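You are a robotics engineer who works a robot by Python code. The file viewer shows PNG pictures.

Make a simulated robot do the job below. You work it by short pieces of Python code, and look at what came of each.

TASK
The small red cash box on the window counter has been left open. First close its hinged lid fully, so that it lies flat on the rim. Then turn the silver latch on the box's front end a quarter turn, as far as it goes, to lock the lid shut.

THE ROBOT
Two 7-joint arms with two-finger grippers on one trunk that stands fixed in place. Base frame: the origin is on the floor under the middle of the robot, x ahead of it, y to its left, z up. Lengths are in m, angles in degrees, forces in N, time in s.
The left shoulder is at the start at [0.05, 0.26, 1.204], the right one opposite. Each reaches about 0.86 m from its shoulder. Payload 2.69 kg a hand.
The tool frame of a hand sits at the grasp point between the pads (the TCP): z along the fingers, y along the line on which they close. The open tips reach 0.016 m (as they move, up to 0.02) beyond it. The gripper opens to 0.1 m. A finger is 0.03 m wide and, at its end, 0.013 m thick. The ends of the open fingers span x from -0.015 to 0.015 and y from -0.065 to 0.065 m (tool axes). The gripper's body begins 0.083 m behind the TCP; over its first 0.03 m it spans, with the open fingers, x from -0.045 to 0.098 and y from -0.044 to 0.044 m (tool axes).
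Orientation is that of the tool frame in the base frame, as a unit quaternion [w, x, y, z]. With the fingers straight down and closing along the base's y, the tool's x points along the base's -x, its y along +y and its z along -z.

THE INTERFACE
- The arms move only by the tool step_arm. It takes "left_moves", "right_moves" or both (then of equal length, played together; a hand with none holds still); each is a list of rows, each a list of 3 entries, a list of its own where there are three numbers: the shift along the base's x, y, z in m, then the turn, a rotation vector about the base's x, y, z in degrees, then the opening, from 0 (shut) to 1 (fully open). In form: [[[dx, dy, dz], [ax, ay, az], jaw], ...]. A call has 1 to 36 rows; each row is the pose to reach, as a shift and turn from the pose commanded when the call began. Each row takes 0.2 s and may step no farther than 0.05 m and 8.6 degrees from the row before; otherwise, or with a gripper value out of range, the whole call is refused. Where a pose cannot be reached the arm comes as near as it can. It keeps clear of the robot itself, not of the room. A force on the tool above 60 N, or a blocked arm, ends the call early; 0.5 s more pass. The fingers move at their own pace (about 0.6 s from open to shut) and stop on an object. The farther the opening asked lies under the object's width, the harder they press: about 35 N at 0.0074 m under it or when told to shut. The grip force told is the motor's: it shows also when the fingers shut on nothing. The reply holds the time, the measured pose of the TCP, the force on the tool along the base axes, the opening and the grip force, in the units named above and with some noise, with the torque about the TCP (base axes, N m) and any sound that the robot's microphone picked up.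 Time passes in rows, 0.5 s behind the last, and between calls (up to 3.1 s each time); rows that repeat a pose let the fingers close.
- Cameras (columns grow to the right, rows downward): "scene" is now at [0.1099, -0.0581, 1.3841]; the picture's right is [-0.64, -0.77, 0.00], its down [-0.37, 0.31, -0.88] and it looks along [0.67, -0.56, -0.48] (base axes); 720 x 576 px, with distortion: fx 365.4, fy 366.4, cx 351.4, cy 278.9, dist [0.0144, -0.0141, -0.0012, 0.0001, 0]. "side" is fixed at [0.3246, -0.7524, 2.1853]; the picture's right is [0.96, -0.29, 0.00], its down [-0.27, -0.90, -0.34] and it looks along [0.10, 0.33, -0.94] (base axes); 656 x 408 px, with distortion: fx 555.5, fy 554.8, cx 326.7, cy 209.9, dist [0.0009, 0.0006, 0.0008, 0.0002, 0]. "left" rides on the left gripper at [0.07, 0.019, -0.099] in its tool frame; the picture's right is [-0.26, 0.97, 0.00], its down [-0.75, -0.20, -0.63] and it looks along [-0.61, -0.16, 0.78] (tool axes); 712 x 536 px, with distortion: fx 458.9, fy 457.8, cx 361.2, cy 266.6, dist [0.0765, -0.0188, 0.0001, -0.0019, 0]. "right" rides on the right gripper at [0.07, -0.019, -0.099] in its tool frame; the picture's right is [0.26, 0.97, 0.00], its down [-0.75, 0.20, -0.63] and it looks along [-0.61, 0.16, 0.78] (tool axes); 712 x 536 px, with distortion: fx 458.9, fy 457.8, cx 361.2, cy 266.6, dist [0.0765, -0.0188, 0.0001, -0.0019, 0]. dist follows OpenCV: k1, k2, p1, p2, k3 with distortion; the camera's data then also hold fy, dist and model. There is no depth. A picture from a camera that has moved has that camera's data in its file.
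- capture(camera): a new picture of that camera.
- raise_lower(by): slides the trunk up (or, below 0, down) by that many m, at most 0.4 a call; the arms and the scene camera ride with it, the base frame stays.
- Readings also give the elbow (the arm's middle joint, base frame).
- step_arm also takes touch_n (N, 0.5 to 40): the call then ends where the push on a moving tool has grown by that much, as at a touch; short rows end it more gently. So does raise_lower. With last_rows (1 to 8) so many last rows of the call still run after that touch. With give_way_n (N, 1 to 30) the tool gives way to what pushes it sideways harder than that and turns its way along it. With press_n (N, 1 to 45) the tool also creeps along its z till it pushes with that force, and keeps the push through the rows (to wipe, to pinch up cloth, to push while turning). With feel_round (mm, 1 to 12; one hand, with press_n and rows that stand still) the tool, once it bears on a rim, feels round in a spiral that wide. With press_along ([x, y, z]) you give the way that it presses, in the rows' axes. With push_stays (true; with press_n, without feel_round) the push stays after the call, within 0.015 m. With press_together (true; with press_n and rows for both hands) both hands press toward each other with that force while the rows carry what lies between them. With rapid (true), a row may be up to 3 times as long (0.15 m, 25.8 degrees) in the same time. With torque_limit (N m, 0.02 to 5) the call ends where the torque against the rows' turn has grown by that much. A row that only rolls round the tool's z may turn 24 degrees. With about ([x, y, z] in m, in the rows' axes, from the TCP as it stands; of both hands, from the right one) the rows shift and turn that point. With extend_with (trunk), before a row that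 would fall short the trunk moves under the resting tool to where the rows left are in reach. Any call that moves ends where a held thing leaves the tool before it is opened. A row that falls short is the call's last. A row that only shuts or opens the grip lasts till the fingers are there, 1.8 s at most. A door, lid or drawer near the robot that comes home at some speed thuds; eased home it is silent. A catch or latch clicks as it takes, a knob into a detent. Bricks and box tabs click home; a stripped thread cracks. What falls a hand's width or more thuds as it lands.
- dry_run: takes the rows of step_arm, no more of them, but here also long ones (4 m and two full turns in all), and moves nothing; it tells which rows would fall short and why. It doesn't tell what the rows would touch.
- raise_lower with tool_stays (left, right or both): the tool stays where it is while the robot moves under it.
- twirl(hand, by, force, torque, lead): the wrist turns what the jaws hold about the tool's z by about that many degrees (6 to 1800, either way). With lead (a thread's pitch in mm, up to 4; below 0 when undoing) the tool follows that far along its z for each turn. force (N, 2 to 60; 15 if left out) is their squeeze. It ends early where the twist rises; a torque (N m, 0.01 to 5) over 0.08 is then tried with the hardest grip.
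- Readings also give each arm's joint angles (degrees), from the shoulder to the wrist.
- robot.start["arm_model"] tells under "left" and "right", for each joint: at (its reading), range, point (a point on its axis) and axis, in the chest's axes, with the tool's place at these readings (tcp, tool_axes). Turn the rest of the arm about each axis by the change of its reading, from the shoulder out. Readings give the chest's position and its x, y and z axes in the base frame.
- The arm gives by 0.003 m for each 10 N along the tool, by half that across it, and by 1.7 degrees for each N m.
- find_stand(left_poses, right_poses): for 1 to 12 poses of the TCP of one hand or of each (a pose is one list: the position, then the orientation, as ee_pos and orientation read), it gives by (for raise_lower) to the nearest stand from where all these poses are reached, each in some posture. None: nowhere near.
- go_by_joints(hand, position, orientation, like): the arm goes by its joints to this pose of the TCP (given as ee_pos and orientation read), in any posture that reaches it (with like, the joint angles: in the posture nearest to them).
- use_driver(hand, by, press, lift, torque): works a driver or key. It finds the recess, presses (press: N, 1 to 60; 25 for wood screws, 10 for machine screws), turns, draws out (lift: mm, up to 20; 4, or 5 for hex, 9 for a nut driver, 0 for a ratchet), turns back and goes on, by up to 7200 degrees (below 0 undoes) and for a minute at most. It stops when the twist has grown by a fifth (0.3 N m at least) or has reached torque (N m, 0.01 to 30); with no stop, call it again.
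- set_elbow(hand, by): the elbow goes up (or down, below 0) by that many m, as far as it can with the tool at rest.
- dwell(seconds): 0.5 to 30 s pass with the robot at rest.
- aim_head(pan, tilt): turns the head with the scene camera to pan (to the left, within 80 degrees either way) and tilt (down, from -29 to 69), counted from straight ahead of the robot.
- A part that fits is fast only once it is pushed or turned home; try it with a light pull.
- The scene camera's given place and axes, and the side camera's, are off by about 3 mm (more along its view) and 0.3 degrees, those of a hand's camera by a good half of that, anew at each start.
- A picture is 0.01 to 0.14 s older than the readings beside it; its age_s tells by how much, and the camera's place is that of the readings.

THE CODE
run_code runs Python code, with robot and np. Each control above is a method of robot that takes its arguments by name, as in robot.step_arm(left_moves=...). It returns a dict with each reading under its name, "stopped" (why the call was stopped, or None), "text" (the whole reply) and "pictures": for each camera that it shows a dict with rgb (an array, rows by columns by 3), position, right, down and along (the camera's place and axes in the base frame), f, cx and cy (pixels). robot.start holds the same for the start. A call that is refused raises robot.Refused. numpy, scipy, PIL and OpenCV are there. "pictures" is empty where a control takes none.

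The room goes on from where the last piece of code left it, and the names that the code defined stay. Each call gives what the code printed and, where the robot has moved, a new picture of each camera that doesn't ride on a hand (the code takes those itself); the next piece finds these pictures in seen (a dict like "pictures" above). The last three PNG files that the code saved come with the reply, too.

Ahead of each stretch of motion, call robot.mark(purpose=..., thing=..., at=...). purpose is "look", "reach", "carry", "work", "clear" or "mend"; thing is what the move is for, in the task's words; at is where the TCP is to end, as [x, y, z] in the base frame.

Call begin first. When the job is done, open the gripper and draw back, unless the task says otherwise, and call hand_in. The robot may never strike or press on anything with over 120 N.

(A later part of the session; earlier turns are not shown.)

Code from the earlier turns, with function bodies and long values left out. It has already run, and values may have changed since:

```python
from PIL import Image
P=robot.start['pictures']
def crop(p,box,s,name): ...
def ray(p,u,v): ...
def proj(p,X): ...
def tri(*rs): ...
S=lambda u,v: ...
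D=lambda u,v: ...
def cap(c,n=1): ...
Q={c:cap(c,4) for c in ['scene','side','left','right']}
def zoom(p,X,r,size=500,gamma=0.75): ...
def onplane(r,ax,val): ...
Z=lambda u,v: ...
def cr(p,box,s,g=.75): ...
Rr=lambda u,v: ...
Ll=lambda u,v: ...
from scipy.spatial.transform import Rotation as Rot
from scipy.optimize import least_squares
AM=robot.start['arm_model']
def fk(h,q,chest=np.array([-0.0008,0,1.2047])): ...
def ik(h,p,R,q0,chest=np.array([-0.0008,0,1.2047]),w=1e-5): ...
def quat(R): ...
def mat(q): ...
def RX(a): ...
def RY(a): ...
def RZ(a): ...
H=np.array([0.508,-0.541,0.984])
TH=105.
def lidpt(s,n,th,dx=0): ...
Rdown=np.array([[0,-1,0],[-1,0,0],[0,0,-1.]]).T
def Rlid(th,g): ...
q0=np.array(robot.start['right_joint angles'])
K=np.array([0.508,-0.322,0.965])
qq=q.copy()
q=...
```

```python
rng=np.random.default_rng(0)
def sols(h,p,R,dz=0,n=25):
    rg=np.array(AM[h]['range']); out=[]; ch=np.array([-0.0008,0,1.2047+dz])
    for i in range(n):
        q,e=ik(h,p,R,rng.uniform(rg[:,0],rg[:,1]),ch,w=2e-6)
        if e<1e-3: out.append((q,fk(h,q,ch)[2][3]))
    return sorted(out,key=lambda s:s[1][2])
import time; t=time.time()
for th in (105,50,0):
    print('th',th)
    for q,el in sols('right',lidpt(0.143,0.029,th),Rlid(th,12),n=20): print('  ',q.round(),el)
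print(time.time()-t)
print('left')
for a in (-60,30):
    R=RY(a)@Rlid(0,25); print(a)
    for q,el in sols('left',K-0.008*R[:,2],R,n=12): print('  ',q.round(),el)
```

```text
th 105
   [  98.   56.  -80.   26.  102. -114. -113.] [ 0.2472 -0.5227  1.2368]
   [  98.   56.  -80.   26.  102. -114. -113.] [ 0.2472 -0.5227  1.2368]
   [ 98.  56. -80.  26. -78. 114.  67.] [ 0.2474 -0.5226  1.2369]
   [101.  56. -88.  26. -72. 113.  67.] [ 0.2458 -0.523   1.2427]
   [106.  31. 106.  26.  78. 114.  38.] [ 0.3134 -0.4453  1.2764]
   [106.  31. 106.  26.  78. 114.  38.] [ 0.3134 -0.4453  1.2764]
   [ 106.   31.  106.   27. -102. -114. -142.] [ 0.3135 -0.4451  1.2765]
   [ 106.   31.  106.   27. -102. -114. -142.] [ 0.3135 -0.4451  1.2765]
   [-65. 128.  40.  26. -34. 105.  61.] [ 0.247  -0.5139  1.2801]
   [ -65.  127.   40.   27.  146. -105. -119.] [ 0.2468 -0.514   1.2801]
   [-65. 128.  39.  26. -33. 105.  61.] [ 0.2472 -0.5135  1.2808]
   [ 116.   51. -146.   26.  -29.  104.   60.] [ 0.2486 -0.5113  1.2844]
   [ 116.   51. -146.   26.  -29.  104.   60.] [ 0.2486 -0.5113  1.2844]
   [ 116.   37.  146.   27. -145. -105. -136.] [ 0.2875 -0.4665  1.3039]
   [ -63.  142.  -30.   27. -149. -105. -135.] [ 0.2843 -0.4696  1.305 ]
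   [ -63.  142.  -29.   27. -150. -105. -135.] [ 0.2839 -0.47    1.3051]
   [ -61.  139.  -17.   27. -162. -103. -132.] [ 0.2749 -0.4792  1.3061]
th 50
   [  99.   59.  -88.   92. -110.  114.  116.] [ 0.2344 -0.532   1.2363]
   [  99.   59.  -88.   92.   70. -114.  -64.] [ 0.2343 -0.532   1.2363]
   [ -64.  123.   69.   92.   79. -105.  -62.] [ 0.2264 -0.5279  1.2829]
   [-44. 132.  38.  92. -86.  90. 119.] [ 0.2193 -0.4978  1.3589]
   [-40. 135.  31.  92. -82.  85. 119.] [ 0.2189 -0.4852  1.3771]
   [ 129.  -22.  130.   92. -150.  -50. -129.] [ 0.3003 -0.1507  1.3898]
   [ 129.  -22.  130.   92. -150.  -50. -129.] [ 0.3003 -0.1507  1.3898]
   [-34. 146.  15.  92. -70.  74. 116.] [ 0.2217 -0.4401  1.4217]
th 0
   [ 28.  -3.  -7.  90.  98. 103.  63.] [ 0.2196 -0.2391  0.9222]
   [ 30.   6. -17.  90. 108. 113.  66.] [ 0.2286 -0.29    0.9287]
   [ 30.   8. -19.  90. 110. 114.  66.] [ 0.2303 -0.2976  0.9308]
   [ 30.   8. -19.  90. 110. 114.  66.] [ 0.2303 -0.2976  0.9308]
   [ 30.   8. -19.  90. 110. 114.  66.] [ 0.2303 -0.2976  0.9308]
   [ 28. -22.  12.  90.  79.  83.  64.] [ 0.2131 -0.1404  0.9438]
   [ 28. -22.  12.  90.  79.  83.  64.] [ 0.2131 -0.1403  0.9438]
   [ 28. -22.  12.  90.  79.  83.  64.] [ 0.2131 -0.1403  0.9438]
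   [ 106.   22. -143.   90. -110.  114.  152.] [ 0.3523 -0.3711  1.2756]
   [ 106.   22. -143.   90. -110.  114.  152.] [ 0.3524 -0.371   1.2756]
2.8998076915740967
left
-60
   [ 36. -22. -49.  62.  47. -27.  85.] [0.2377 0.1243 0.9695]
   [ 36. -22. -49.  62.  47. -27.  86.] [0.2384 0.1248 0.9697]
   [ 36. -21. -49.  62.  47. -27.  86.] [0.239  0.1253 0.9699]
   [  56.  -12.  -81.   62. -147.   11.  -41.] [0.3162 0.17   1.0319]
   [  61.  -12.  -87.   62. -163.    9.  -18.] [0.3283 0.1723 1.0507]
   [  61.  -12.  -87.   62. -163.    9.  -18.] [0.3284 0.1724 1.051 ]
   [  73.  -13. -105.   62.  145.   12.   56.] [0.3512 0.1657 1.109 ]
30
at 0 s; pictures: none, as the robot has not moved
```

```python
def Rl(th,g,rho): return RX(th)@RY(-rho)@RX(-90+g)@Rdown
rg=np.array(AM['right']['range'])
for dz in (0,-0.06,0.06):
  for s in (0.135,0.11):
    for g,rho in [(15,0),(20,10),(20,20),(25,15),(25,25),(30,20),(30,30),(40,30)]:
        ch=np.array([-0.0008,0,1.2047+dz]); q=np.array([-61,128,31,30,-29,102,61.]); es=[]; qs=[]
        for th in np.linspace(TH,0,15):
            q,e=ik('right',lidpt(s,0.029,th),Rl(th,g,rho),q,ch); es.append(e); qs.append(q)
        print(dz,s,g,rho,'err',round(es[0],4),round(max(es[1:]),4),qs[0].round(),qs[-1].round())
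# pad corners in the tool frame
r=robot.start; Rt=mat(r['right_orientation']); pt=np.array(r['right_ee_pos'])
for uv in [(372,218),(408,530),(200,805),(195,455),(167,430),(370,130)]:
    o,d=ray(Q['right'],480+(uv[0]+.5)/5-.5,200+(uv[1]+.5)/5-.5)
    print(uv,onplane((Rt.T@(o-pt),Rt.T@d),1,0.05))
```

```text
0 0.135 15 0 err 0.0001 0.0475 [-65. 133.  13.  23.  -7. 105.  54.] [ -65.  146.   39.  104. -114.  107.  149.]
0 0.135 20 10 err 0.0003 0.0332 [-65. 132.   5.  23.   6. 105.  62.] [ -65.  146.   39.  104. -114.  105.  159.]
0 0.135 20 20 err 0.0 0.0304 [-61. 124.  32.  32. -22.  99.  79.] [ -65.  146.   38.  106. -117.  105.  169.]
0 0.135 25 15 err 0.0014 0.02 [-65. 131.   1.  23.  14. 105.  66.] [ -65.  146.   39.  104. -114.  103.  164.]
0 0.135 25 25 err 0.0 0.0192 [-61. 121.  33.  34. -18.  97.  84.] [ -65.  146.   39.  105. -117.  102.  171.]
0 0.135 30 20 err 0.0006 0.0065 [-65. 129.   3.  25.  17. 105.  70.] [ -65.  146.   40.  105. -115.  100.  168.]
0 0.135 30 30 err 0.0 0.0216 [-59. 118.  33.  37. -16.  94.  88.] [ -65.  144.   41.  106. -120.  100.  171.]
0 0.135 40 30 err 0.0 0.0076 [-64. 116.  37.  35.  -7.  96.  86.] [ -65.  137.   45.  111. -124.   96.  171.]
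0 0.11 15 0 err 0.0 0.0371 [-65. 128.  28.  30. -21. 101.  58.] [ -65.  146.   36.  102. -115.  106.  149.]
0 0.11 20 10 err 0.0 0.0228 [-65. 127.  23.  30. -11. 100.  66.] [ -65.  146.   36.  102. -115.  104.  158.]
0 0.11 20 20 err 0.0 0.0199 [-61. 122.  31.  38. -22.  95.  80.] [ -65.  146.   35.  104. -118.  103.  169.]
0 0.11 25 15 err 0.0001 0.0095 [-65. 128.  12.  29.   3. 101.  67.] [ -65.  146.   37.  102. -115.  101.  163.]
0 0.11 25 25 err 0.0 0.0097 [-61. 120.  32.  39. -18.  93.  84.] [ -65.  146.   36.  103. -118.  101.  171.]
0 0.11 30 20 err 0.0 0.0 [-65. 126.  15.  30.   4. 100.  72.] [ -64.  146.   35.  103. -115.   97.  168.]
0 0.11 30 30 err 0.0 0.0149 [-60. 117.  32.  41. -16.  90.  88.] [ -65.  140.   40.  107. -123.  100.  171.]
0 0.11 40 30 err 0.0 0.0 [-65. 115.  34.  38.  -5.  92.  84.] [ -65.  134.   43.  111. -127.   95.  171.]
-0.06 0.135 15 0 err 0.004 0.0266 [-64. 136.   8.  14.  -1. 114.  56.] [ -65.  146.   44.  100. -115.  114.  144.]
-0.06 0.135 20 10 err 0.0035 0.0097 [-64. 133.  14.  14.  -1. 114.  67.] [ -65.  146.   46.  101. -115.  114.  153.]
-0.06 0.135 20 20 err 0.0 0.0059 [-60. 128.  33.  23. -22. 108.  81.] [ -65.  146.   45.  103. -117.  114.  163.]
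-0.06 0.135 25 15 err 0.0034 0.0 [-65. 132.  13.  14.   4. 114.  72.] [ -64.  146.   45.  102. -113.  111.  158.]
-0.06 0.135 25 25 err 0.0 0.0 [-58. 125.  34.  26. -19. 105.  86.] [ -62.  146.   43.  105. -116.  109.  168.]
-0.06 0.135 30 20 err 0.0014 0.0 [-65. 131.   4.  14.  18. 114.  75.] [ -58.  146.   40.  105. -111.  103.  163.]
-0.06 0.135 30 30 err 0.0 0.0 [-55. 121.  34.  32. -17. 101.  92.] [ -62.  141.   46.  109. -120.  108.  171.]
-0.06 0.135 40 30 err 0.0 0.0 [-59. 118.  38.  31.  -9. 102.  91.] [ -52.  141.   38.  113. -115.   93.  171.]
-0.06 0.11 15 0 err 0.0 0.0136 [-64. 131.  34.  21. -25. 110.  60.] [ -65.  146.   42.   98. -116.  114.  143.]
-0.06 0.11 20 10 err 0.0 0.0 [-64. 128.  35.  22. -21. 109.  70.] [ -64.  146.   42.   99. -115.  112.  152.]
-0.06 0.11 20 20 err 0.0 0.0 [-57. 125.  32.  32. -22. 102.  82.] [ -63.  146.   40.  102. -117.  111.  163.]
-0.06 0.11 25 15 err 0.0 0.0 [-65. 127.  34.  22. -15. 109.  75.] [ -59.  146.   38.  102. -112.  105.  158.]
-0.06 0.11 25 25 err 0.0 0.0 [-56. 122.  32.  34. -19. 100.  87.] [ -58.  146.   36.  105. -115.  104.  168.]
-0.06 0.11 30 20 err 0.0 0.0 [-64. 124.  37.  25. -14. 107.  80.] [ -54.  146.   34.  106. -110.   98.  163.]
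-0.06 0.11 30 30 err 0.0 0.0 [-54. 119.  32.  38. -17.  96.  92.] [ -57.  141.   39.  109. -120.  102.  171.]
-0.06 0.11 40 30 err 0.0 0.0 [-58. 116.  36.  37. -10.  97.  90.] [ -47.  142.   29.  113. -114.   87.  171.]
0.06 0.135 15 0 err 0.0036 0.0751 [-65. 133.   0.  32.   4.  95.  49.] [ -65.  146.   33.  106. -114.   97.  154.]
0.06 0.135 20 10 err 0.0049 0.0607 [-65. 132.   0.  33.   9.  95.  58.] [ -65.  146.   33.  106. -115.   95.  163.]
0.06 0.135 20 20 err 0.0 0.059 [-65. 124.  23.  35. -12.  92.  74.] [ -65.  146.   33.  107. -117.   94.  171.]
0.06 0.135 25 15 err 0.0069 0.0474 [-65. 130.   0.  33.  13.  95.  61.] [ -65.  146.   33.  106. -115.   92.  168.]
0.06 0.135 25 25 err 0.0 0.0503 [-65. 122.  22.  36.  -7.  91.  77.] [ -65.  146.   33.  106. -117.   92.  171.]
0.06 0.135 30 20 err 0.0072 0.0344 [-65. 128.   0.  34.  18.  95.  65.] [ -65.  146.   33.  106. -116.   89.  171.]
0.06 0.135 30 30 err 0.0 0.0482 [-65. 118.  28.  39.  -8.  89.  82.] [ -65.  146.   34.  104. -117.   89.  171.]
0.06 0.135 40 30 err 0.0028 0.0325 [-65. 124.   0.  37.  27.  93.  70.] [ -65.  142.   36.  107. -120.   85.  171.]
0.06 0.11 15 0 err 0.0044 0.0658 [-65. 133.   0.  37.   4.  91.  49.] [ -65.  146.   30.  104. -115.   96.  153.]
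0.06 0.11 20 10 err 0.0059 0.0513 [-65. 131.   0.  37.   9.  91.  57.] [ -65.  146.   30.  104. -115.   93.  163.]
0.06 0.11 20 20 err 0.0 0.0495 [-65. 125.  16.  39.  -6.  88.  71.] [ -65.  146.   30.  105. -118.   93.  171.]
0.06 0.11 25 15 err 0.0082 0.038 [-65. 130.   0.  38.  13.  91.  60.] [ -65.  146.   30.  104. -116.   91.  168.]
0.06 0.11 25 25 err 0.0 0.0415 [-65. 124.  15.  39.  -1.  87.  74.] [ -65.  146.   30.  104. -117.   90.  171.]
0.06 0.11 30 20 err 0.0088 0.0249 [-65. 128.   0.  39.  17.  91.  63.] [ -65.  146.   30.  104. -116.   88.  171.]
0.06 0.11 30 30 err 0.0 0.0416 [-65. 120.  20.  41.  -1.  85.  78.] [ -65.  146.   31.  103. -117.   87.  171.]
0.06 0.11 40 30 err 0.0053 0.026 [-65. 124.   0.  41.  26.  89.  68.] [ -65.  138.   35.  107. -123.   84.  171.]
(372, 218) [0.0102 0.05   0.0038]
(408, 530) [ 0.0028  0.05   -0.0134]
(200, 805) [-0.0198  0.05   -0.0133]
(195, 455) [-0.0095  0.05    0.0055]
(167, 430) [-0.0109  0.05    0.0094]
(370, 130) [0.0129 0.05   0.0085]
at 0 s; pictures: none, as the robot has not moved
```

```python
from scipy.optimize import minimize
def ikm(h,p,R,q0,dz=0):
    rg=np.array(AM[h]['range']); ch=np.array([-0.0008,0,1.2047+dz])
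    q,e=ik(h,p,R,q0,ch)
    if e>1e-3: return q,-e*1000
    def eq(x):
        pp,RR,_=fk(h,x[:7],ch); return np.r_[(pp-p)*100,20*Rot.from_matrix(RR@R.T).as_rotvec()]
    s=minimize(lambda x:-x[7]+1e-4*np.sum((x[:7]-q)**2),np.r_[q,0],constraints=[{'type':'eq','fun':eq},{'type':'ineq','fun':lambda x:np.r_[x[:7]-rg[:,0]-x[7],rg[:,1]-x[:7]-x[7]]}],method='SLSQP',options={'maxiter':60})
    return s.x[:7],s.x[7]
for dz in (0,-0.06,0.05):
  for s,g,rho in [(0.135,12,0),(0.11,20,0),(0.11,20,10),(0.10,25,0),(0.10,25,10),(0.10,30,15),(0.09,30,10)]:
    for name,qi in (('alt',[116,45,-140,30,-29,104,60]),('cur',[-61,128,31,30,-29,102,61.])):
        q=np.array(qi,float); ms=[]; qs=[]
        for th in np.linspace(TH,0,8):
            q,m=ikm('right',lidpt(s,0.029,th),Rl(th,g,rho),q,dz); ms.append(m); qs.append(q)
        print(dz,s,g,rho,name,np.round(ms),qs[0].round(),qs[-1].round())
```

```text
0 0.135 12 0 alt [11. 19. 21. 20. 17. 13.  8.  3.] [ 114.   54. -136.   29.  -37.  104.   62.] [ 107.   22. -144.   91. -109.  112.  152.]
0 0.135 12 0 cur [  6.  22.  24.  22.  16.   9.  -5. -54.] [-60. 135.   2.  29.  -1. 101.  53.] [ -65.  146.   38.  104. -115.  109.  150.]
0 0.11 20 0 alt [ 6. 20. 23. 23. 20. 17. 12.  6.] [ 106.   51. -141.   18.  -22.  109.   57.] [ 109.   30. -141.   93. -112.  109.  148.]
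0 0.11 20 0 cur [ -5.  19.  24.  23.  19.  12.   4. -27.] [-65. 134.   0.  27.   8. 103.  51.] [ -65.  146.   37.  100. -112.  104.  148.]
0 0.11 20 10 alt [13. 23. 25. 25. 22. 18. 12.  7.] [ 110.   57. -134.   30.  -30.  102.   71.] [ 109.   31. -140.   96. -116.  108.  158.]
0 0.11 20 10 cur [  3.  22.  26.  25.  20.  14.   5. -23.] [-63. 132.   1.  30.   8. 100.  60.] [ -65.  146.   36.  102. -115.  104.  158.]
0 0.1 25 0 alt [-3. 19. 23. 24. 22. 19. 14.  9.] [  99.   48. -146.    9.   -9.  114.   54.] [ 110.   34. -138.   94. -113.  106.  146.]
0 0.1 25 0 cur [-12.  16.  23.  23.  20.  14.   7. -13.] [-65. 132.   0.  30.  11. 102.  50.] [ -65.  146.   36.   98. -110.  102.  147.]
0 0.1 25 10 alt [10. 23. 26. 26. 24. 20. 15.  9.] [ 106.   55. -137.   24.  -21.  105.   68.] [ 110.   36. -138.   98. -117.  106.  155.]
0 0.1 25 10 cur [-4. 20. 26. 26. 22. 16.  8. -8.] [-65. 132.   0.  30.  13. 101.  59.] [ -65.  146.   36.  100. -113.  101.  157.]
0 0.1 30 15 alt [11. 24. 28. 29. 27. 23. 18. 12.] [ 105.   57. -136.   25.  -16.  104.   72.] [ 111.   40. -135.  102. -120.  103.  158.]
0 0.1 30 15 cur [-5. 21. 28. 28. 25. 19. 11.  2.] [-65. 130.   0.  31.  18. 101.  63.] [ -64.  145.   36.  102. -114.   98.  161.]
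0 0.09 30 10 alt [ 6. 23. 27. 28. 26. 23. 17. 12.] [ 100.   53. -141.   17.   -9.  109.   65.] [ 111.   41. -135.  100. -118.  103.  152.]
0 0.09 30 10 cur [-10.  17.  25.  27.  24.  18.  11.   2.] [-65. 130.   0.  32.  17. 100.  58.] [ -64.  145.   35.  100. -112.   97.  155.]
-0.06 0.135 12 0 alt [ 1. 14. 16. 16. 14. 11.  7.  1.] [ 115.   46. -146.   14.  -27.  114.   58.] [ 116.   22. -146.   95. -106.  114.  148.]
-0.06 0.135 12 0 cur [  2.  19.  21.  19.  15.   9.   2. -34.] [-63. 136.   9.  14.  -4. 113.  55.] [ -65.  146.   43.  101. -117.  114.  144.]
-0.06 0.11 20 0 alt [-4. 14. 18. 18. 17. 14. 10.  5.] [ 112.   49. -146.   15.  -19.  114.   59.] [ 118.   30. -142.   96. -109.  110.  144.]
-0.06 0.11 20 0 cur [-5. 19. 23. 22. 19. 14.  8. -3.] [-65. 135.   1.  17.  10. 113.  54.] [ -65.  146.   43.   97. -113.  114.  142.]
-0.06 0.11 20 10 alt [ 5. 17. 20. 20. 18. 15. 11.  5.] [ 115.   52. -142.   22.  -24.  110.   71.] [ 118.   32. -142.   99. -112.  110.  154.]
-0.06 0.11 20 10 cur [ 5. 22. 25. 25. 21. 16.  9.  1.] [-61. 134.   3.  22.   7. 109.  64.] [ -65.  146.   43.   99. -116.  113.  152.]
-0.06 0.1 25 0 alt [-9. 13. 18. 19. 18. 16. 12.  7.] [ 110.   50. -146.   16.  -15.  114.   59.] [ 119.   34. -140.   97. -109.  108.  141.]
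-0.06 0.1 25 0 cur [-10.  17.  23.  24.  21.  16.  10.   3.] [-65. 134.   0.  20.  13. 112.  54.] [ -63.  144.   43.   97. -111.  110.  140.]
-0.06 0.1 25 10 alt [ 3. 17. 21. 22. 20. 17. 13.  8.] [ 111.   51. -144.   17.  -15.  112.   69.] [ 119.   36. -139.  101. -113.  107.  151.]
-0.06 0.1 25 10 cur [-1. 22. 26. 26. 23. 18. 12.  4.] [-65. 133.   2.  20.  13. 111.  63.] [ -62.  143.   42.  101. -114.  109.  150.]
-0.06 0.1 30 15 alt [ 4. 19. 23. 24. 23. 20. 15. 10.] [ 111.   54. -143.   19.  -11.  111.   74.] [ 120.   40. -137.  104. -115.  105.  154.]
-0.06 0.1 30 15 cur [-0. 23. 28. 29. 26. 21. 14.  7.] [-66. 132.   0.  19.  21. 111.  68.] [ -59.  140.   42.  104. -115.  104.  154.]
-0.06 0.09 30 10 alt [-2. 17. 22. 23. 22. 19. 15. 10.] [ 107.   51. -146.   14.   -7.  114.   68.] [ 120.   41. -137.  101. -114.  105.  148.]
-0.06 0.09 30 10 cur [-5. 20. 26. 27. 25. 20. 14.  7.] [-65. 132.   0.  23.  18. 110.  63.] [ -59.  140.   41.  102. -113.  104.  148.]
0.05 0.135 12 0 alt [16. 24. 25. 23. 20. 15. 10.  4.] [ 109.   57. -131.   33.  -40.   99.   62.] [  99.   21. -143.   86. -112.  111.  154.]
0.05 0.135 12 0 cur [  3.  20.  23.  20.  14.   6. -25. -77.] [-63. 134.   1.  33.   0.  94.  51.] [ -65.  146.   34.  106. -115.  100.  153.]
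0.05 0.11 20 0 alt [11. 25. 27. 27. 24. 19. 14.  8.] [ 100.   52. -136.   21.  -24.  104.   55.] [ 101.   29. -139.   89. -115.  107.  151.]
0.05 0.11 20 0 cur [-11.  15.  22.  21.  16.   9.  -3. -50.] [-65. 132.   0.  35.   7.  94.  48.] [ -65.  146.   32.  102. -112.   95.  152.]
0.05 0.11 20 10 alt [17. 27. 30. 29. 25. 20. 14.  8.] [ 103.   58. -130.   31.  -31.   98.   69.] [ 101.   30. -139.   92. -119.  107.  161.]
0.05 0.11 20 10 cur [ -4.  19.  24.  23.  18.  10.   1. -46.] [-65. 132.   0.  35.   9.  93.  57.] [ -65.  146.   31.  104. -115.   95.  162.]
0.05 0.1 25 0 alt [-3. 24. 28. 28. 26. 21. 16. 10.] [  90.   48. -131.    7.  -18.  112.   52.] [ 102.   33. -137.   91. -116.  105.  148.]
0.05 0.1 25 0 cur [-20.  11.  20.  21.  18.  11.   3. -36.] [-65. 131.   0.  37.  10.  94.  47.] [ -65.  146.   31.  100. -110.   93.  151.]
0.05 0.1 25 10 alt [14. 28. 31. 31. 28. 23. 17. 11.] [  99.   56. -133.   25.  -21.  101.   65.] [ 102.   35. -136.   95. -120.  104.  158.]
0.05 0.1 25 10 cur [-11.  16.  24.  24.  20.  13.   4. -31.] [-65. 130.   0.  38.  12.  92.  56.] [ -65.  146.   30.  102. -114.   92.  161.]
0.05 0.1 30 15 alt [14. 29. 33. 34. 31. 26. 19. 12.] [  97.   57. -133.   24.  -14.  101.   68.] [ 101.   40. -132.   98. -125.  103.  160.]
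0.05 0.1 30 15 cur [-13.  16.  25.  26.  23.  16.   7. -17.] [-65. 128.   0.  39.  17.  92.  59.] [ -65.  146.   30.  102. -115.   89.  166.]
0.05 0.09 30 10 alt [ 8. 27. 32. 33. 30. 26. 20. 13.] [  91.   51. -139.   12.   -5.  107.   61.] [ 103.   40. -134.   96. -122.  102.  155.]
0.05 0.09 30 10 cur [-19.  11.  22.  24.  21.  15.   7. -16.] [-65. 129.   0.  40.  15.  91.  55.] [ -65.  146.   30.  100. -112.   89.  160.]
at 0 s; pictures: none, as the robot has not moved
```

```python
def Redge(th,sgn,phi=0,tilt=0):
    z=np.array([1,0,0.]); x=np.array([0,sgn,0.]); R0=np.stack([x,np.cross(z,x),z],1)
    return RX(th)@RY(tilt)@RZ(-phi)@R0
for sgn in (-1,1):
  for phi in (0,25):
    print('sgn',sgn,'phi',phi)
    q=np.array(robot.start['right_joint angles']); p0=np.array(robot.start['right_ee_pos']); R0=mat(robot.start['right_orientation'])
    p1=lidpt(0.17,0.003,TH,-0.10); R1=Redge(TH,sgn,phi)
    rv=Rot.from_matrix(R1@R0.T).as_rotvec(); print(' turn',np.degrees(np.linalg.norm(rv)))
    for f in np.linspace(0,1,9)[1:]:
        q,e=ik('right',p0+f*(p1-p0),Rot.from_rotvec(rv*f).as_matrix()@R0,q)
        if f in(.25,.5,.75,1):print('  app',f,q.round(),round(e,4))
    for th in np.linspace(TH,6,8):
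        q,e=ik('right',lidpt(0.17,0.003,th,-0.057),Redge(th,sgn,phi),q); print('  ',round(th),q.round(),round(e,4),fk('right',q)[2][3])
    for a in np.linspace(20,110,7):
        q,e=ik('right',K+[0,0.006,0],Redge(0,sgn,0,a),q); print('  knob',round(a),q.round(),round(e,4),fk('right',q)[2][3])
```

```text
sgn -1 phi 0
 turn 90.97620040160075
  app 0.25 [  50.  111.   -8.  126.  -61.   94. -146.] 0.0
  app 0.5 [  72.  124.  -46.  131.  -71.   60. -159.] 0.0
  app 0.75 [  81.  128.  -75.  129.  -80.   25. -168.] 0.0
  app 1.0 [  85.  122.  -98.  119. -109.  -12. -150.] 0.0
   105 [  93.  115. -102.  114.  -95.   -8. -165.] 0.0 [-0.0705 -0.568   1.1946]
   91 [ 128.  122. -122.  122. -126.   12. -159.] 0.0 [-0.0697 -0.5495  1.0985]
   77 [ 137.  125. -130.  128. -142.   19. -162.] 0.0 [-0.062  -0.5399  1.0685]
   63 [ 142.  127. -138.  134. -156.   24. -167.] 0.0 [-0.0547 -0.531   1.0464]
   48 [ 140.  124. -141.  136. -163.   26. -171.] 0.0161 [-0.0515 -0.5404  1.0616]
   34 [ 127.  113. -134.  138. -163.   29. -171.] 0.0517 [-0.0356 -0.5689  1.1232]
   20 [ 104.  101. -115.  139. -163.   37. -171.] 0.0852 [ 0.0051 -0.587   1.1852]
   6 [ 130.   84. -146.  139. -163.   56. -171.] 0.1159 [ 0.0936 -0.5872  1.2207]
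  knob 20 [ 109.   65. -133.  128. -163.   57. -171.] 0.0583 [ 0.2004 -0.5517  1.241 ]
  knob 35 [ 112.   64. -138.  128. -163.   52. -171.] 0.0104 [ 0.1981 -0.552   1.2475]
  knob 50 [ 121.   56. -146.  125. -147.   49. -171.] 0.0165 [ 0.2251 -0.5268  1.2893]
  knob 65 [ 122.   48. -146.  122. -131.   51. -171.] 0.05 [ 0.2518 -0.4981  1.312 ]
  knob 80 [ 123.   43. -146.  120. -119.   52. -171.] 0.0862 [ 0.2691 -0.4748  1.3263]
  knob 95 [ 123.   39. -146.  119. -109.   53. -171.] 0.1244 [ 0.2805 -0.4573  1.3346]
  knob 110 [ 123.   36. -146.  117.  -99.   54. -171.] 0.1636 [ 0.2883 -0.4445  1.339 ]
sgn -1 phi 25
 turn 66.52299465573034
  app 0.25 [  38.  103.    6.  122.  -61.  105. -143.] 0.0
  app 0.5 [  64.  117.  -36.  123.  -66.   75. -159.] 0.0
  app 0.75 [  75.  121.  -61.  121.  -70.   51. -171.] 0.0
  app 1.0 [ 124.  120. -103.  116.  -90.   47. -171.] 0.0158
   105 [ 125.  113. -108.  111.  -90.   43. -171.] 0.0104 [-0.0379 -0.5714  1.136 ]
   91 [ 124.  113. -107.  120. -104.   44. -168.] 0.0 [-0.0379 -0.572   1.1391]
   77 [ 124.  111. -110.  130. -125.   49. -159.] 0.0 [-0.0288 -0.5754  1.1441]
   63 [ 123.  106. -116.  138. -145.   55. -151.] 0.0 [-0.009  -0.5819  1.1571]
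   48 [ 145.  103. -146.  143. -163.   66. -152.] 0.0031 [ 0.0255 -0.5836  1.1417]
   34 [ 137.   82. -146.  143. -163.   78. -142.] 0.0351 [ 0.1003 -0.5852  1.2345]
   20 [ 120.   51. -146.  140. -163.  102. -123.] 0.0513 [ 0.2435 -0.5105  1.2982]
   6 [ 107.   38. -146.  133. -163.  114. -121.] 0.0606 [ 0.3085 -0.4551  1.2675]
  knob 20 [ 109.   65. -133.  128. -163.   57. -171.] 0.0583 [ 0.2004 -0.5517  1.241 ]
  knob 35 [ 112.   64. -138.  128. -163.   52. -171.] 0.0104 [ 0.1981 -0.552   1.2475]
  knob 50 [ 121.   56. -146.  125. -147.   49. -171.] 0.0165 [ 0.2251 -0.5268  1.2893]
  knob 65 [ 122.   48. -146.  122. -131.   51. -171.] 0.05 [ 0.2518 -0.4981  1.312 ]
  knob 80 [ 123.   43. -146.  120. -119.   52. -171.] 0.0862 [ 0.2691 -0.4748  1.3263]
  knob 95 [ 123.   39. -146.  119. -109.   53. -171.] 0.1244 [ 0.2805 -0.4573  1.3346]
  knob 110 [ 123.   36. -146.  117.  -99.   54. -171.] 0.1636 [ 0.2883 -0.4445  1.339 ]
sgn 1 phi 0
 turn 169.40858886518984
  app 0.25 [  14.  122.   22.  130.  -71.  104. -171.] 0.0
  app 0.5 [  10.  146.   -4.  143. -110.   71. -171.] 0.0444
  app 0.75 [   6.  146.  -29.  143. -163.   58. -171.] 0.0572
  app 1.0 [ -26.  146.  -17.  135. -163.   85. -171.] 0.1885
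   105 [ -26.  146.  -15.  128. -163.   77. -171.] 0.1829 [ 0.1871 -0.4487  1.4384]
   91 [ -37.  146.   -8.  133. -163.   98. -171.] 0.1965 [ 0.2275 -0.4469  1.411 ]
   77 [ -47.  146.   -4.  136. -163.  114. -171.] 0.2148 [ 0.2608 -0.4458  1.3777]
   63 [ -48.  146.   -3.  137. -163.  114. -171.] 0.242 [ 0.2667 -0.4455  1.3707]
   48 [ -52.  146.   -3.  138. -163.  114. -171.] 0.2771 [ 0.277  -0.4453  1.3564]
   34 [ -58.  146.   -3.  136. -163.  114. -171.] 0.3159 [ 0.2905 -0.4453  1.334 ]
   20 [ -65.  146.   -4.  131. -163.  114. -171.] 0.3548 [ 0.3045 -0.4456  1.3027]
   6 [ -65.  146.   -7.  133. -163.  114. -171.] 0.3939 [ 0.3043 -0.4465  1.3018]
  knob 20 [ -65.  146.    3.  139. -163.  114. -171.] 0.4691 [ 0.3061 -0.4436  1.3025]
  knob 35 [ -65.  146.    5.  143. -163.  113. -171.] 0.4893 [ 0.3064 -0.443   1.3027]
  knob 50 [ -50.  146.   11.  143. -163.   73. -171.] 0.5073 [ 0.2738 -0.4412  1.3658]
  knob 65 [ -57.  146.   17.   69. -163.  -83. -171.] 0.4997 [ 0.2928 -0.4397  1.3375]
  knob 80 [ -65.  146.   25.   59. -163. -103. -171.] 0.4671 [ 0.309  -0.4375  1.3059]
  knob 95 [ -65.  146.   28.   60. -163. -109. -171.] 0.4338 [ 0.3093 -0.4369  1.3064]
  knob 110 [ -65.  146.   29.   62. -163. -113. -171.] 0.4014 [ 0.3094 -0.4365  1.3067]
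sgn 1 phi 25
 turn 171.9568998955269
  app 0.25 [   2.  110.   40.  128.  -71.  114. -171.] 0.0104
  app 0.5 [  12.  146.  -12.  143. -116.   57. -171.] 0.0861
  app 0.75 [  12.  146.  -34.  141. -163.   37. -171.] 0.089
  app 1.0 [ -10.  146.  -25.  131. -163.   47. -171.] 0.2177
   105 [ -11.  146.  -24.  121. -163.   31. -171.] 0.2083 [ 0.1167 -0.4512  1.4657]
   91 [ -22.  146.  -14.  134. -163.   68. -171.] 0.2246 [ 0.17   -0.4485  1.4479]
   77 [ -36.  146.   -7.  141. -163.   94. -171.] 0.2403 [ 0.2245 -0.4466  1.4137]
   63 [ -50.  146.   -4.  143. -163.  114. -171.] 0.2571 [ 0.2717 -0.4457  1.3636]
   48 [ -54.  146.   -4.  143. -163.  114. -171.] 0.2797 [ 0.2816 -0.4456  1.349 ]
   34 [ -59.  146.   -4.  142. -163.  114. -171.] 0.3084 [ 0.2927 -0.4457  1.3292]
   20 [ -65.  146.   -5.  138. -163.  114. -171.] 0.3397 [ 0.3046 -0.446   1.3018]
   6 [ -65.  146.   -8.  139. -163.  114. -171.] 0.3734 [ 0.3041 -0.4468  1.3017]
  knob 20 [ -65.  146.    3.  139. -163.  114. -171.] 0.4691 [ 0.3061 -0.4436  1.3025]
  knob 35 [ -65.  146.    5.  143. -163.  113. -171.] 0.4893 [ 0.3064 -0.443   1.3027]
  knob 50 [ -50.  146.   11.  143. -163.   72. -171.] 0.5073 [ 0.2738 -0.4413  1.3659]
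  knob 65 [ -57.  146.   17.   69. -163.  -83. -171.] 0.4997 [ 0.2928 -0.4397  1.3375]
  knob 80 [ -65.  146.   25.   59. -163. -103. -171.] 0.4671 [ 0.309  -0.4375  1.3059]
  knob 95 [ -65.  146.   28.   60. -163. -109. -171.] 0.4338 [ 0.3093 -0.4369  1.3064]
  knob 110 [ -65.  146.   29.   62. -163. -113. -171.] 0.4014 [ 0.3094 -0.4365  1.3067]
at 0 s; pictures: none, as the robot has not moved
```

```python
p0=np.array(robot.start['right_ee_pos']); R0=mat(robot.start['right_orientation'])
def rows_from(poses,p0,R0):
    rows=[]; prev=np.zeros(3)
    for p,R,j in poses:
        rv=Rot.from_matrix(R@R0.T).as_rotvec(); n=np.linalg.norm(rv)
        if n>1e-6:
            alt=rv-rv/n*2*np.pi
            if np.linalg.norm(alt-prev)<np.linalg.norm(rv-prev): rv=alt
        prev=rv
        rows.append([[float(v) for v in p-p0],[float(v) for v in np.degrees(rv)],float(j)])
    return rows
t=time.time()
for sgn in (-1,1):
    poses=[(lidpt(0.17,0.003,TH,-0.10),Redge(TH,sgn),.5)]+[(lidpt(0.17,0.003,th,-0.057),Redge(th,sgn),.15) for th in np.linspace(TH,6,8)]+[(K+[0,0.006,0],Redge(0,sgn,0,a),.3) for a in np.linspace(20,110,7)]
    r=robot.dry_run(right_moves=rows_from(poses,p0,R0)); print({k:v for k,v in r.items() if k!='pictures'}); print(time.time()-t)
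for name,p,R in [('open',lidpt(0.17,0.003,TH,-0.057),Redge(TH,-1)),('closed',lidpt(0.17,0.003,6,-0.057),Redge(6,-1)),('k20',K,Redge(0,-1,0,20)),('k110',K,Redge(0,-1,0,110))]:
    print(name)
    for q,el in sols('right',p,R,n=30): print('  ',q.round(),el)
```

```text
{'stopped': None, 'text': 'right hand would fall short: row 1, 2, 6, 7, 8, 9, 10, 11, 12, 13, 14, 15, 16 (row 1: joint 7 at its end (1 is at the shoulder); short by 0.043 m and 12.0 degrees; another posture of the arm reaches the last pose; with extend_with the robot looks for a place from which the rows are in reach)', 'right hand would fall short': 'row 1, 2, 6, 7, 8, 9, 10, 11, 12, 13, 14, 15, 16 (row 1: joint 7 at its end (1 is at the shoulder); short by 0.043 m and 12.0 degrees; another posture of the arm reaches the last pose; with extend_with the robot looks for a place from which the rows are in reach)'}
0.652390718460083
{'stopped': None, 'text': 'right hand would fall short: row 1, 2, 3, 4, 5, 6, 7, 8, 9, 10, 11, 12 (row 1: joint 6, 7 at its end (1 is at the shoulder); short by 0.215 m and 120.0 degrees; another posture of the arm reaches the last pose; with extend_with the robot looks for a place from which the rows are in reach)', 'right hand would fall short': 'row 1, 2, 3, 4, 5, 6, 7, 8, 9, 10, 11, 12 (row 1: joint 6, 7 at its end (1 is at the shoulder); short by 0.215 m and 120.0 degrees; another posture of the arm reaches the last pose; with extend_with the robot looks for a place from which the rows are in reach)'}
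1.6027545928955078
open
   [ -3.  32.  52. 114.  73. -53. -14.] [ 0.0497 -0.4504  0.9345]
   [ -6.  35.  51. 114.  75. -49. -12.] [ 0.0328 -0.4621  0.9437]
   [-11.  38.  50. 114.  77. -44. -10.] [ 0.0143 -0.4754  0.9564]
   [  45.    7.   72.  114.   45. -100.  -41.] [ 0.2857 -0.3168  0.9809]
   [-43.  55.  55. 114.  89. -16.  -4.] [-0.0615 -0.5407  1.0698]
   [  70.    2.   88.  114. -158.  114.  117.] [ 0.3592 -0.2927  1.0946]
   [-56.  60.  60. 114.  96.  -8.  -5.] [-0.0707 -0.5535  1.1112]
   [ 111.  117. -113.  114.  -27.    1.  121.] [-0.0735 -0.5618  1.1491]
   [ 111.  117. -113.  114.  -19.    1.  114.] [-0.0735 -0.562   1.1499]
   [ 111.  117. -113.  114.  163.   -1.  -68.] [-0.0735 -0.562   1.15  ]
   [ 109.  117. -112.  114. -163.   -1. -102.] [-0.0735 -0.5626  1.1534]
   [ 108.  117. -111.  114.   41.    1.   55.] [-0.0735 -0.5632  1.1567]
   [ 108.  117. -111.  114. -131.   -2. -134.] [-0.0735 -0.5634  1.1581]
   [  75.  114.  -91.  114.  -89.  -16. -166.] [-0.0621 -0.5698  1.2342]
   [  70.  114.  -88.  114.  -88.  -18. -166.] [-0.0591 -0.5698  1.2441]
   [ 46. 116. -72. 114.  97.  28.  16.] [-0.0366 -0.5656  1.297 ]
   [108.   9. 111. 114. 158. 114.  74.] [ 0.3591 -0.3282  1.2973]
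   [ 42. 116. -70. 114.  97.  30.  16.] [-0.0321 -0.5643  1.3051]
   [ 34. 118. -66. 114.  99.  34.  17.] [-0.0208 -0.5606  1.323 ]
   [ 26. 120. -62. 114. 101.  38.  19.] [-0.0077 -0.5558  1.3407]
   [ 120.   14.  118.  114.  -35. -108. -119.] [ 0.3272 -0.3573  1.3547]
   [169.  45. 130. 114. 112.  65.  29.] [ 0.1043 -0.5028  1.4221]
   [ 147.   31.  128.  114.  -57.  -85. -141.] [ 0.2087 -0.4416  1.4302]
closed
   [ -17.   -0.   25.  132. -132.   32.   60.] [-0.0315 -0.2663  0.8842]
   [  -4.  -22.   40.  132.   55.  -53. -144.] [ 0.0454 -0.1482  0.8936]
   [ -22.   12.   18.  132. -146.   23.   83.] [-0.055  -0.3365  0.9005]
   [ -25.   20.   15.  132. -163.   19.  104.] [-0.0623 -0.3791  0.9172]
   [-26.  26.  13. 132.   1. -18. -55.] [-0.0641 -0.4109  0.9333]
   [-27.  30.  11. 132.  -9. -19. -44.] [-0.0637 -0.4283  0.9436]
   [-28.  34.  10. 132. 162.  19. 148.] [-0.062  -0.4457  0.9549]
   [-29.  37.   9. 132. 155.  21. 157.] [-0.0598 -0.46    0.9652]
   [-30.  67.  -5. 132. -54. -42.  24.] [ 0.001  -0.5636  1.0832]
   [  2.  84. -45. 132. -55. -58.  38.] [ 0.0646 -0.587   1.159 ]
   [  4.  85. -47. 132. -55. -58.  38.] [ 0.0655 -0.5871  1.16  ]
   [  48.   86.  -94.  132.  125.   61. -139.] [ 0.0805 -0.5877  1.175 ]
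   [  58.   86. -104.  132.  125.   62. -139.] [ 0.0833 -0.5877  1.1777]
   [  60.   86. -106.  132.  125.   62. -139.] [ 0.0838 -0.5877  1.1782]
   [  65.   86. -111.  132.  -55.  -62.   42.] [ 0.0854 -0.5876  1.1799]
   [  96.   83. -144.  132.  -54.  -65.   44.] [ 0.1007 -0.5863  1.1942]
   [  93.  -22.  140.  132.   16. -114.  145.] [ 0.3603 -0.1483  1.2053]
k20
   [  -1.  -11.   19.  128. -163.   58.   64.] [ 0.0625 -0.2011  0.8797]
   [   4.  -22.   27.  128. -162.   62.   51.] [ 0.0868 -0.1446  0.8972]
   [   4.  -22.   27.  128. -162.   62.   51.] [ 0.0868 -0.1446  0.8972]
   [ -7.  28.  -2. 128.   6. -50. -66.] [ 0.0339 -0.4158  0.9136]
   [ -5.  43. -11. 128.  -1. -49. -45.] [ 0.0482 -0.4828  0.9605]
   [ -2.  52. -18. 128.  -5. -49. -33.] [ 0.0626 -0.5151  0.995 ]
   [ 12.  65. -38. 128. -10. -51. -13.] [ 0.0962 -0.5545  1.0621]
   [ 21.  69. -49. 128. -12. -52.  -6.] [ 0.1094 -0.5625  1.0857]
   [ 25.  70. -54. 128. -13. -53.  -4.] [ 0.1145 -0.5647  1.0946]
   [ 34.  72. -64. 128. -14. -54.   0.] [ 0.124  -0.5679  1.1107]
   [ 34.  72. -64. 128. -14. -54.   0.] [ 0.1241 -0.5679  1.1108]
   [  76.   72. -110.  128.  -16.  -57.   15.] [ 0.1609 -0.569   1.169 ]
   [  77.   72. -111.  128.  -16.  -57.   16.] [ 0.162  -0.5688  1.1706]
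   [  88.   71. -124.  128.  -17.  -58.   20.] [ 0.1743 -0.5655  1.1887]
   [ 106.   63. -146.  128.  -18.  -61.   32.] [ 0.2054 -0.55    1.2319]
   [ 106.   63. -146.  128.  -18.  -61.   32.] [ 0.2056 -0.5499  1.2322]
   [-65. 126.  20. 128. -18. -65.  43.] [ 0.2382 -0.5223  1.2733]
   [-63. 129.  18. 128. -18. -66.  46.] [ 0.2456 -0.5144  1.282 ]
   [-63. 129.  17. 128. -18. -66.  47.] [ 0.2479 -0.5118  1.2846]
k110
   [ 70.  42. -65.  77. -96. 114. 123.] [ 0.2942 -0.4669  1.1245]
   [ 70.  42. -65.  77. -96. 114. 123.] [ 0.2942 -0.4669  1.1245]
   [ 71.  42. -66.  77. -96. 114. 124.] [ 0.2943 -0.4676  1.1265]
   [  78.   44.  -80.   77.   92. -107.  -56.] [ 0.2962 -0.4746  1.1581]
   [ 86.  44. -92.  77. -81. 102. 123.] [ 0.2986 -0.4762  1.1863]
   [ 89.  44. -97.  77. 102. -99. -57.] [ 0.2998 -0.4755  1.1996]
   [  98.   43. -111.   77.  110.  -93.  -59.] [ 0.3033 -0.4696  1.2317]
   [ 100.   42. -116.   77.  113.  -91.  -60.] [ 0.3048 -0.4661  1.2431]
   [110. -22. 133.  77.  48.  78.  54.] [ 0.3467 -0.15    1.2976]
   [110. -22. 133.  77.  48.  78.  54.] [ 0.3467 -0.15    1.2976]
   [110. -22. 133.  77.  48.  78.  54.] [ 0.3467 -0.15    1.2976]
   [110. -22. 133.  77.  48.  78.  54.] [ 0.3467 -0.15    1.2976]
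   [116. -16. 146.  77.  35.  72.  61.] [ 0.3457 -0.182   1.3282]
at 0 s; pictures: scene, side
```

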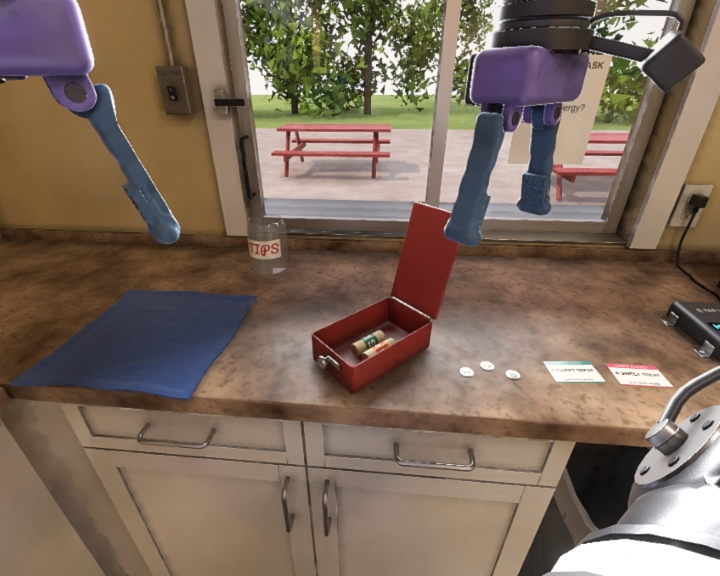

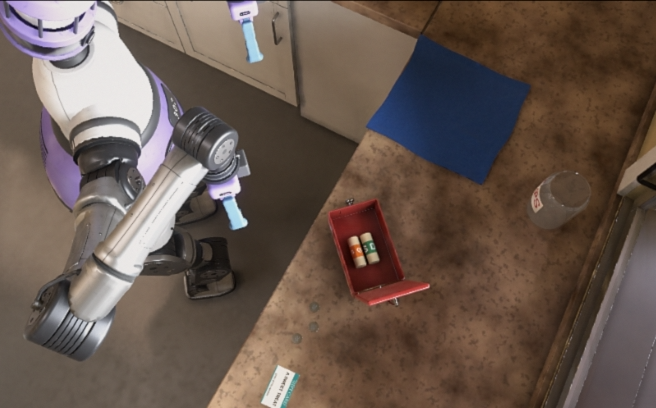

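```python
def zero_model(h):
    m=AM[h]; R=np.eye(3); t=np.zeros(3); ax=[]
    for i in range(7):
        p=np.array(m['point'][i]); a=np.array(m['axis'][i]); a=a/np.linalg.norm(a)
        ax.append(R@a)
        Ri=Rot.from_rotvec(a*np.radians(0-m['at'][i])).as_matrix(); t=t+R@(p-Ri@p); R=R@Ri
    return np.array(ax)
for h in ('right','left'):
    print(zero_model(h)); print(fk(h,np.zeros(7),np.zeros(3)))
```

```text
[[ 0.     -1.      0.    ]
 [-1.      0.     -0.0001]
 [ 0.0001  0.0001 -1.    ]
 [ 0.     -1.     -0.0001]
 [ 0.      0.0001 -1.    ]
 [ 0.0001 -1.     -0.0001]
 [ 0.      0.     -1.    ]]
(array([ 0.05  , -0.2599, -0.8549]), array([[-1., -0.,  0.],
       [-0.,  1.,  0.],
       [-0.,  0., -1.]]), array([[ 0.05  , -0.1914,  0.    ],
       [ 0.05  , -0.26  ,  0.    ],
       [ 0.05  , -0.26  , -0.099 ],
       [ 0.07  , -0.2599, -0.3299],
       [ 0.05  , -0.26  , -0.4323],
       [ 0.05  , -0.2599, -0.6499],
       [ 0.05  , -0.2599, -0.7049]]))
[[ 0.     -1.      0.    ]
 [ 1.      0.      0.    ]
 [-0.     -0.      1.    ]
 [ 0.0001 -1.      0.    ]
 [-0.      0.0001  1.    ]
 [ 0.0001 -1.      0.    ]
 [ 0.0001  0.0001  1.    ]]
(array([ 0.0499,  0.26  , -0.855 ]), array([[-1.    , -0.0001, -0.0001],
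       [-0.0001,  1.    , -0.0001],
       [ 0.0001, -0.0001, -1.    ]]), array([[ 0.05  ,  0.1914,  0.    ],
       [ 0.05  ,  0.26  ,  0.    ],
       [ 0.05  ,  0.26  , -0.099 ],
       [ 0.0699,  0.26  , -0.33  ],
       [ 0.05  ,  0.26  , -0.4324],
       [ 0.05  ,  0.26  , -0.65  ],
       [ 0.0499,  0.26  , -0.705 ]]))
at 0 s; pictures: none, as the robot has not moved
```

```python
import warnings; warnings.filterwarnings('ignore')
T0=np.diag([-1.,1,-1])
wrap=lambda a:(a+180)%360-180
def allik(h,p,R,dz=0,step=4,margin=4):
    sg=-1 if h=='right' else 1
    Sh=np.array([0.0492,0.26*sg,1.2047+dz]); W=p-0.205*R[:,2]; d=np.linalg.norm(W-Sh)
    l1=np.hypot(.33,.02); l2=np.hypot(.32,.02)
    c=(d*d-l1*l1-l2*l2)/(2*l1*l2)
    if abs(c)>1: return np.zeros((0,7)),np.zeros((0,3))
    q4=np.degrees(np.arccos(c)+np.arctan(.02/.33)+np.arctan(.02/.32))
    E0=np.array([.02,0,-.33]); W0=E0+RY(-q4)@np.array([-.02,0,-.32]); w=(W-Sh)/d
    A=Rot.align_vectors([w],[W0/d])[0]
    Rs=Rot.from_rotvec(np.radians(np.arange(0,360,step))[:,None]*w)*A
    e=Rs.as_euler('YXZ',degrees=True)*[-1,sg,sg]
    Rw=Rot.from_matrix(RY(q4))*Rs.inv()*Rot.from_matrix(R@T0.T)
    f=Rw.as_euler('ZYZ',degrees=True)*[sg,-1,sg]
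    el=Sh+Rs.apply(E0); qs=[]
    for a in (e,wrap(e*[1,-1,1]+180)):
        for b in (f,wrap(f*[1,-1,1]+[180,0,180])):
            qs.append(np.c_[a,np.full(len(a),q4),b])
    qs=np.vstack(qs); el=np.vstack([el]*4); rg=np.array(AM[h]['range'])
    ok=((qs>rg[:,0]+margin)&(qs<rg[:,1]-margin)).all(1)
    if h=='right': ok&=(el[:,1]<-0.30)&((el[:,2]>1.02)|(el[:,1]-el[:,0]+0.753>0.13))
    return qs[ok],el[ok]
def dp(h,poses,qs0,dz=0,margin=4,free=(0,),maxstep=35):
    prev=np.array([qs0]); cost=np.zeros(1); back=[]; L=[]
    wt=np.array([1.5,1.5,1,1,.7,.7,.5])
    for i,(p,R) in enumerate(poses):
        qs,el=allik(h,p,R,dz,margin=margin)
        if not len(qs): return None,('no ik',i)
        dq=qs[:,None]-prev[None]; C=np.linalg.norm(dq*wt,axis=2)
        if i not in free: C=C+C*C/30+1e6*(np.abs(dq).max(2)>maxstep)
        C=C+cost[None]; back.append(C.argmin(1)); cost=C.min(1); prev=qs; L.append((qs,el))
        if cost.min()>1e6: return None,('break',i)
    k=cost.argmin(); tot=cost[k]; out=[]
    for i in range(len(poses)-1,-1,-1):
        out.append((L[i][0][k],L[i][1][k])); k=back[i][k]
    return out[::-1],tot
q0=np.array(robot.start['right_joint angles'])
for sgn in (-1,1):
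  for phi in (0,20,-15):
    for a0 in (20,35):
        poses=[(lidpt(0.17,0.003,TH,-0.10),Redge(TH,sgn,phi))]+[(lidpt(0.17,0.003,th,-0.057),Redge(th,sgn,phi)) for th in np.linspace(TH,6,12)]+[(lidpt(0.17,0.003,3,-0.09),Redge(0,sgn,phi/2,a0/2)),(K+[-0.05,0.006,0.02],Redge(0,sgn,0,a0))]+[(K+[0,0.006,0],Redge(0,sgn,0,a)) for a in np.linspace(a0,a0+95,10)]
        o,c=dp('right',poses,q0); print(sgn,phi,a0,c)
        if o:
            for i in (0,4,8,12,15,19,24): print('    ',i,o[i][0].round(),o[i][1])
```

```text
-1 0 20 804.1809251084549
     0 [-11.  32.  59. 119.  80. -53. -14.] [ 0.0084 -0.447   0.9351]
     4 [-13.  35.  44. 128.  60. -43. -21.] [ 0.0059 -0.459   0.9443]
     8 [-16.  24.  30. 138.  37. -38. -48.] [-0.0157 -0.4056  0.9151]
     12 [-25.  20.  15. 132.  18. -19. -77.] [-0.0621 -0.3766  0.9161]
     15 [ -6.  29.  -4. 128.   4. -50. -63.] [ 0.0364 -0.4189  0.915 ]
     19 [ 32.  49. -27. 117.  44. -93. -52.] [ 0.1823 -0.5024  1.0236]
     24 [  79.   41.  -80.   71.   94. -111.  -57.] [ 0.3082 -0.4599  1.1569]
-1 0 35 ('no ik', 13)
-1 20 20 ('no ik', 7)
-1 20 35 ('no ik', 7)
-1 -15 20 891.4401067799474
     0 [-27.  35.  52. 118. 103. -19. -33.] [-0.0606 -0.4612  0.9664]
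     4 [-29.  44.  40. 123.  91.  -7. -46.] [-0.0499 -0.4968  0.9963]
     8 [-28.  39.  29. 129.  79. -10. -78.] [-0.0544 -0.474   0.9749]
     12 [ -32.   43.   15.  126.   69.   -2. -109.] [-0.0612 -0.4888  0.9931]
     15 [ -6.  29.  -4. 128.   4. -50. -63.] [ 0.0364 -0.4189  0.915 ]
     19 [ 32.  49. -27. 117.  44. -93. -52.] [ 0.1823 -0.5024  1.0236]
     24 [  79.   41.  -80.   71.   94. -111.  -57.] [ 0.3082 -0.4599  1.1569]
-1 -15 35 977.2391232389128
     0 [-12.  25.  55. 118.  90. -36. -29.] [ 0.0003 -0.4124  0.9155]
     4 [ -5.  20.  45. 123.  80. -39. -52.] [ 0.0388 -0.3879  0.9   ]
     8 [ -9.  12.  37. 129.  78. -42. -93.] [ 0.0142 -0.3388  0.8855]
     12 [ -16.    7.   30.  126.   78.  -41. -139.] [-0.0251 -0.3119  0.8868]
     15 [  3.  23.  -0. 128.  14. -74. -76.] [ 0.0851 -0.3871  0.9016]
     19 [  46.   48.  -38.  107.   58. -101.  -52.] [ 0.2228 -0.4989  1.0562]
     24 [  92.   30. -114.   53.  120. -111.  -69.] [ 0.3451 -0.4074  1.2092]
1 0 20 846.4346515054672
     0 [ -7.  30.  59. 119.  78. -57. 165.] [ 0.0235 -0.4386  0.9277]
     4 [-10.  32.  45. 128.  60. -46. 157.] [ 0.018  -0.4472  0.934 ]
     8 [-16.  24.  30. 138.  37. -38. 132.] [-0.0157 -0.4056  0.9151]
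     12 [-25.  20.  15. 132.  18. -19. 103.] [-0.0621 -0.3766  0.9161]
     15 [ -6.  29.  -4. 128.   4. -50. 117.] [ 0.0364 -0.4189  0.915 ]
     19 [ 32.  49. -27. 117.  44. -93. 128.] [ 0.1823 -0.5024  1.0236]
     24 [  79.   41.  -80.   71.   94. -111.  123.] [ 0.3082 -0.4599  1.1569]
1 0 35 ('no ik', 13)
1 20 20 ('no ik', 7)
1 20 35 ('no ik', 7)
1 -15 20 930.7577654780134
     0 [-27.  35.  52. 118. 103. -19. 147.] [-0.0606 -0.4612  0.9664]
     4 [-29.  44.  40. 123.  91.  -7. 134.] [-0.0499 -0.4968  0.9963]
     8 [-28.  39.  29. 129.  79. -10. 102.] [-0.0544 -0.474   0.9749]
     12 [-32.  43.  15. 126.  69.  -2.  71.] [-0.0612 -0.4888  0.9931]
     15 [ -6.  29.  -4. 128.   4. -50. 117.] [ 0.0364 -0.4189  0.915 ]
     19 [ 32.  49. -27. 117.  44. -93. 128.] [ 0.1823 -0.5024  1.0236]
     24 [  79.   41.  -80.   71.   94. -111.  123.] [ 0.3082 -0.4599  1.1569]
1 -15 35 1016.092883789553
     0 [ -9.  23.  56. 118.  88. -40. 151.] [ 0.0146 -0.4027  0.9085]
     4 [ -5.  20.  45. 123.  80. -39. 128.] [ 0.0388 -0.3879  0.9   ]
     8 [ -9.  12.  37. 129.  78. -42.  87.] [ 0.0142 -0.3388  0.8855]
     12 [-16.   7.  30. 126.  78. -41.  41.] [-0.0251 -0.3119  0.8868]
     15 [  3.  23.  -0. 128.  14. -74. 104.] [ 0.0851 -0.3871  0.9016]
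     19 [  46.   48.  -38.  107.   58. -101.  128.] [ 0.2228 -0.4989  1.0562]
     24 [  92.   30. -114.   53.  120. -111.  111.] [ 0.3451 -0.4074  1.2092]
at 0 s; pictures: none, as the robot has not moved
```

```python
def Rcage(th,tilt=45,yaw=0):
    z=RZ(yaw)@RY(tilt)@np.array([1,0,0.]); u=RX(th)@np.array([0,1,0.])
    y=np.cross(z,u); y/=np.linalg.norm(y); return np.stack([np.cross(y,z),y,z],1)
def approach(p0,R0,p1,R1,n):
    # yaw clockwise by a half turn while leaning
    rest=Rot.from_matrix(R1@(RZ(-180)@R0).T).as_rotvec()
    return [(p0+f*(p1-p0),Rot.from_rotvec(rest*f).as_matrix()@RZ(-180*f)@R0) for f in np.linspace(0,1,n+1)[1:]]
def unwrap_rows(poses,p0,R0): return rows_from([(p,R,.4) for p,R in poses],p0,R0)
for tilt,a0 in [(45,45),(40,40),(35,35),(40,30),(30,30)]:
    R1=Rcage(TH,tilt); p1=lidpt(0.17,0.003,TH,-0.059)-0.05*R1[:,2]
    poses=approach(p0,R0,p1,R1,9)+[(lidpt(0.17,0.008,th,-0.055),Rcage(th,tilt)) for th in np.linspace(TH,6,10)]+[(np.array([0.445,-0.37,0.99]),Rcage(0,tilt)),(np.array([0.47,-0.316,1.0]),Rcage(0,a0))]+[(K+[0,0.006,0],Rcage(0,a)) for a in np.linspace(a0,a0+95,10)]
    for dz in (0,-0.05,0.05):
        o,c=dp('right',poses,q0,dz=dz,free=(),margin=2); print(tilt,a0,dz,c)
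        if o and dz==0:
            for i in (4,8,9,13,18,19,20,21,25,30): print('    ',i,o[i][0].round(),o[i][1])
    print(robot.dry_run(right_moves=unwrap_rows(poses,p0,R0))['text'])
```

```text
45 45 0 ('no ik', 30)
45 45 -0.05 ('no ik', 30)
45 45 0.05 ('no ik', 30)
every row is in reach
40 40 0 1037.838291405065
     4 [ 39. 131. -25. 118. -54.  65. -63.] [-0.0686 -0.516   1.3776]
     8 [ 40. 126. -46. 111. -55.  31.   7.] [-0.0595 -0.5342  1.3541]
     9 [ 34. 118. -42. 107. -65.  29.  13.] [-0.0184 -0.5581  1.3306]
     13 [  25.  120.  -30.  127. -101.   29.    6.] [-0.0012 -0.5512  1.3529]
     18 [ -12.   94.   -4.  136. -148.   49.  -14.] [ 0.0729 -0.5894  1.2197]
     19 [ -16.   74.    4.  137. -148.   58.  -36.] [ 0.0441 -0.5781  1.1147]
     20 [  12.   60.  -19.  136. -152.   75.  -40.] [ 0.1043 -0.5418  1.0409]
     21 [  18.   57.  -28.  127. -156.   69.  -41.] [ 0.1231 -0.532   1.0319]
     25 [  59.   53.  -56.  103. -111.   96.  -48.] [ 0.2361 -0.5146  1.1071]
     30 [  94.   24. -126.   46.  -50.  112.  -74.] [ 0.3572 -0.3795  1.2163]
40 40 -0.05 813.6040623939601
40 40 0.05 ('break', 23)
every row is in reach
35 35 0 ('break', 24)
35 35 -0.05 712.5256645744704
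35 35 0.05 ('break', 24)
every row is in reach
40 30 0 ('break', 24)
40 30 -0.05 ('break', 21)
40 30 0.05 ('break', 24)
right hand would fall short: row 26, 27, 28, 29, 30, 31 (row 26: joint 2, 7 at its end (1 is at the shoulder); short by 0.003 m and 13.0 degrees; another posture of the arm reaches the last pose; with extend_with the robot looks for a place from which the rows are in reach)
30 30 0 ('break', 24)
30 30 -0.05 ('break', 24)
30 30 0.05 ('break', 24)
right hand would fall short: row 26, 27, 28, 29, 30, 31 (row 26: joint 2, 7 at its end (1 is at the shoulder); short by 0.003 m and 13.0 degrees; another posture of the arm reaches the last pose; with extend_with the robot looks for a place from which the rows are in reach)
at 0 s; pictures: scene, side
```

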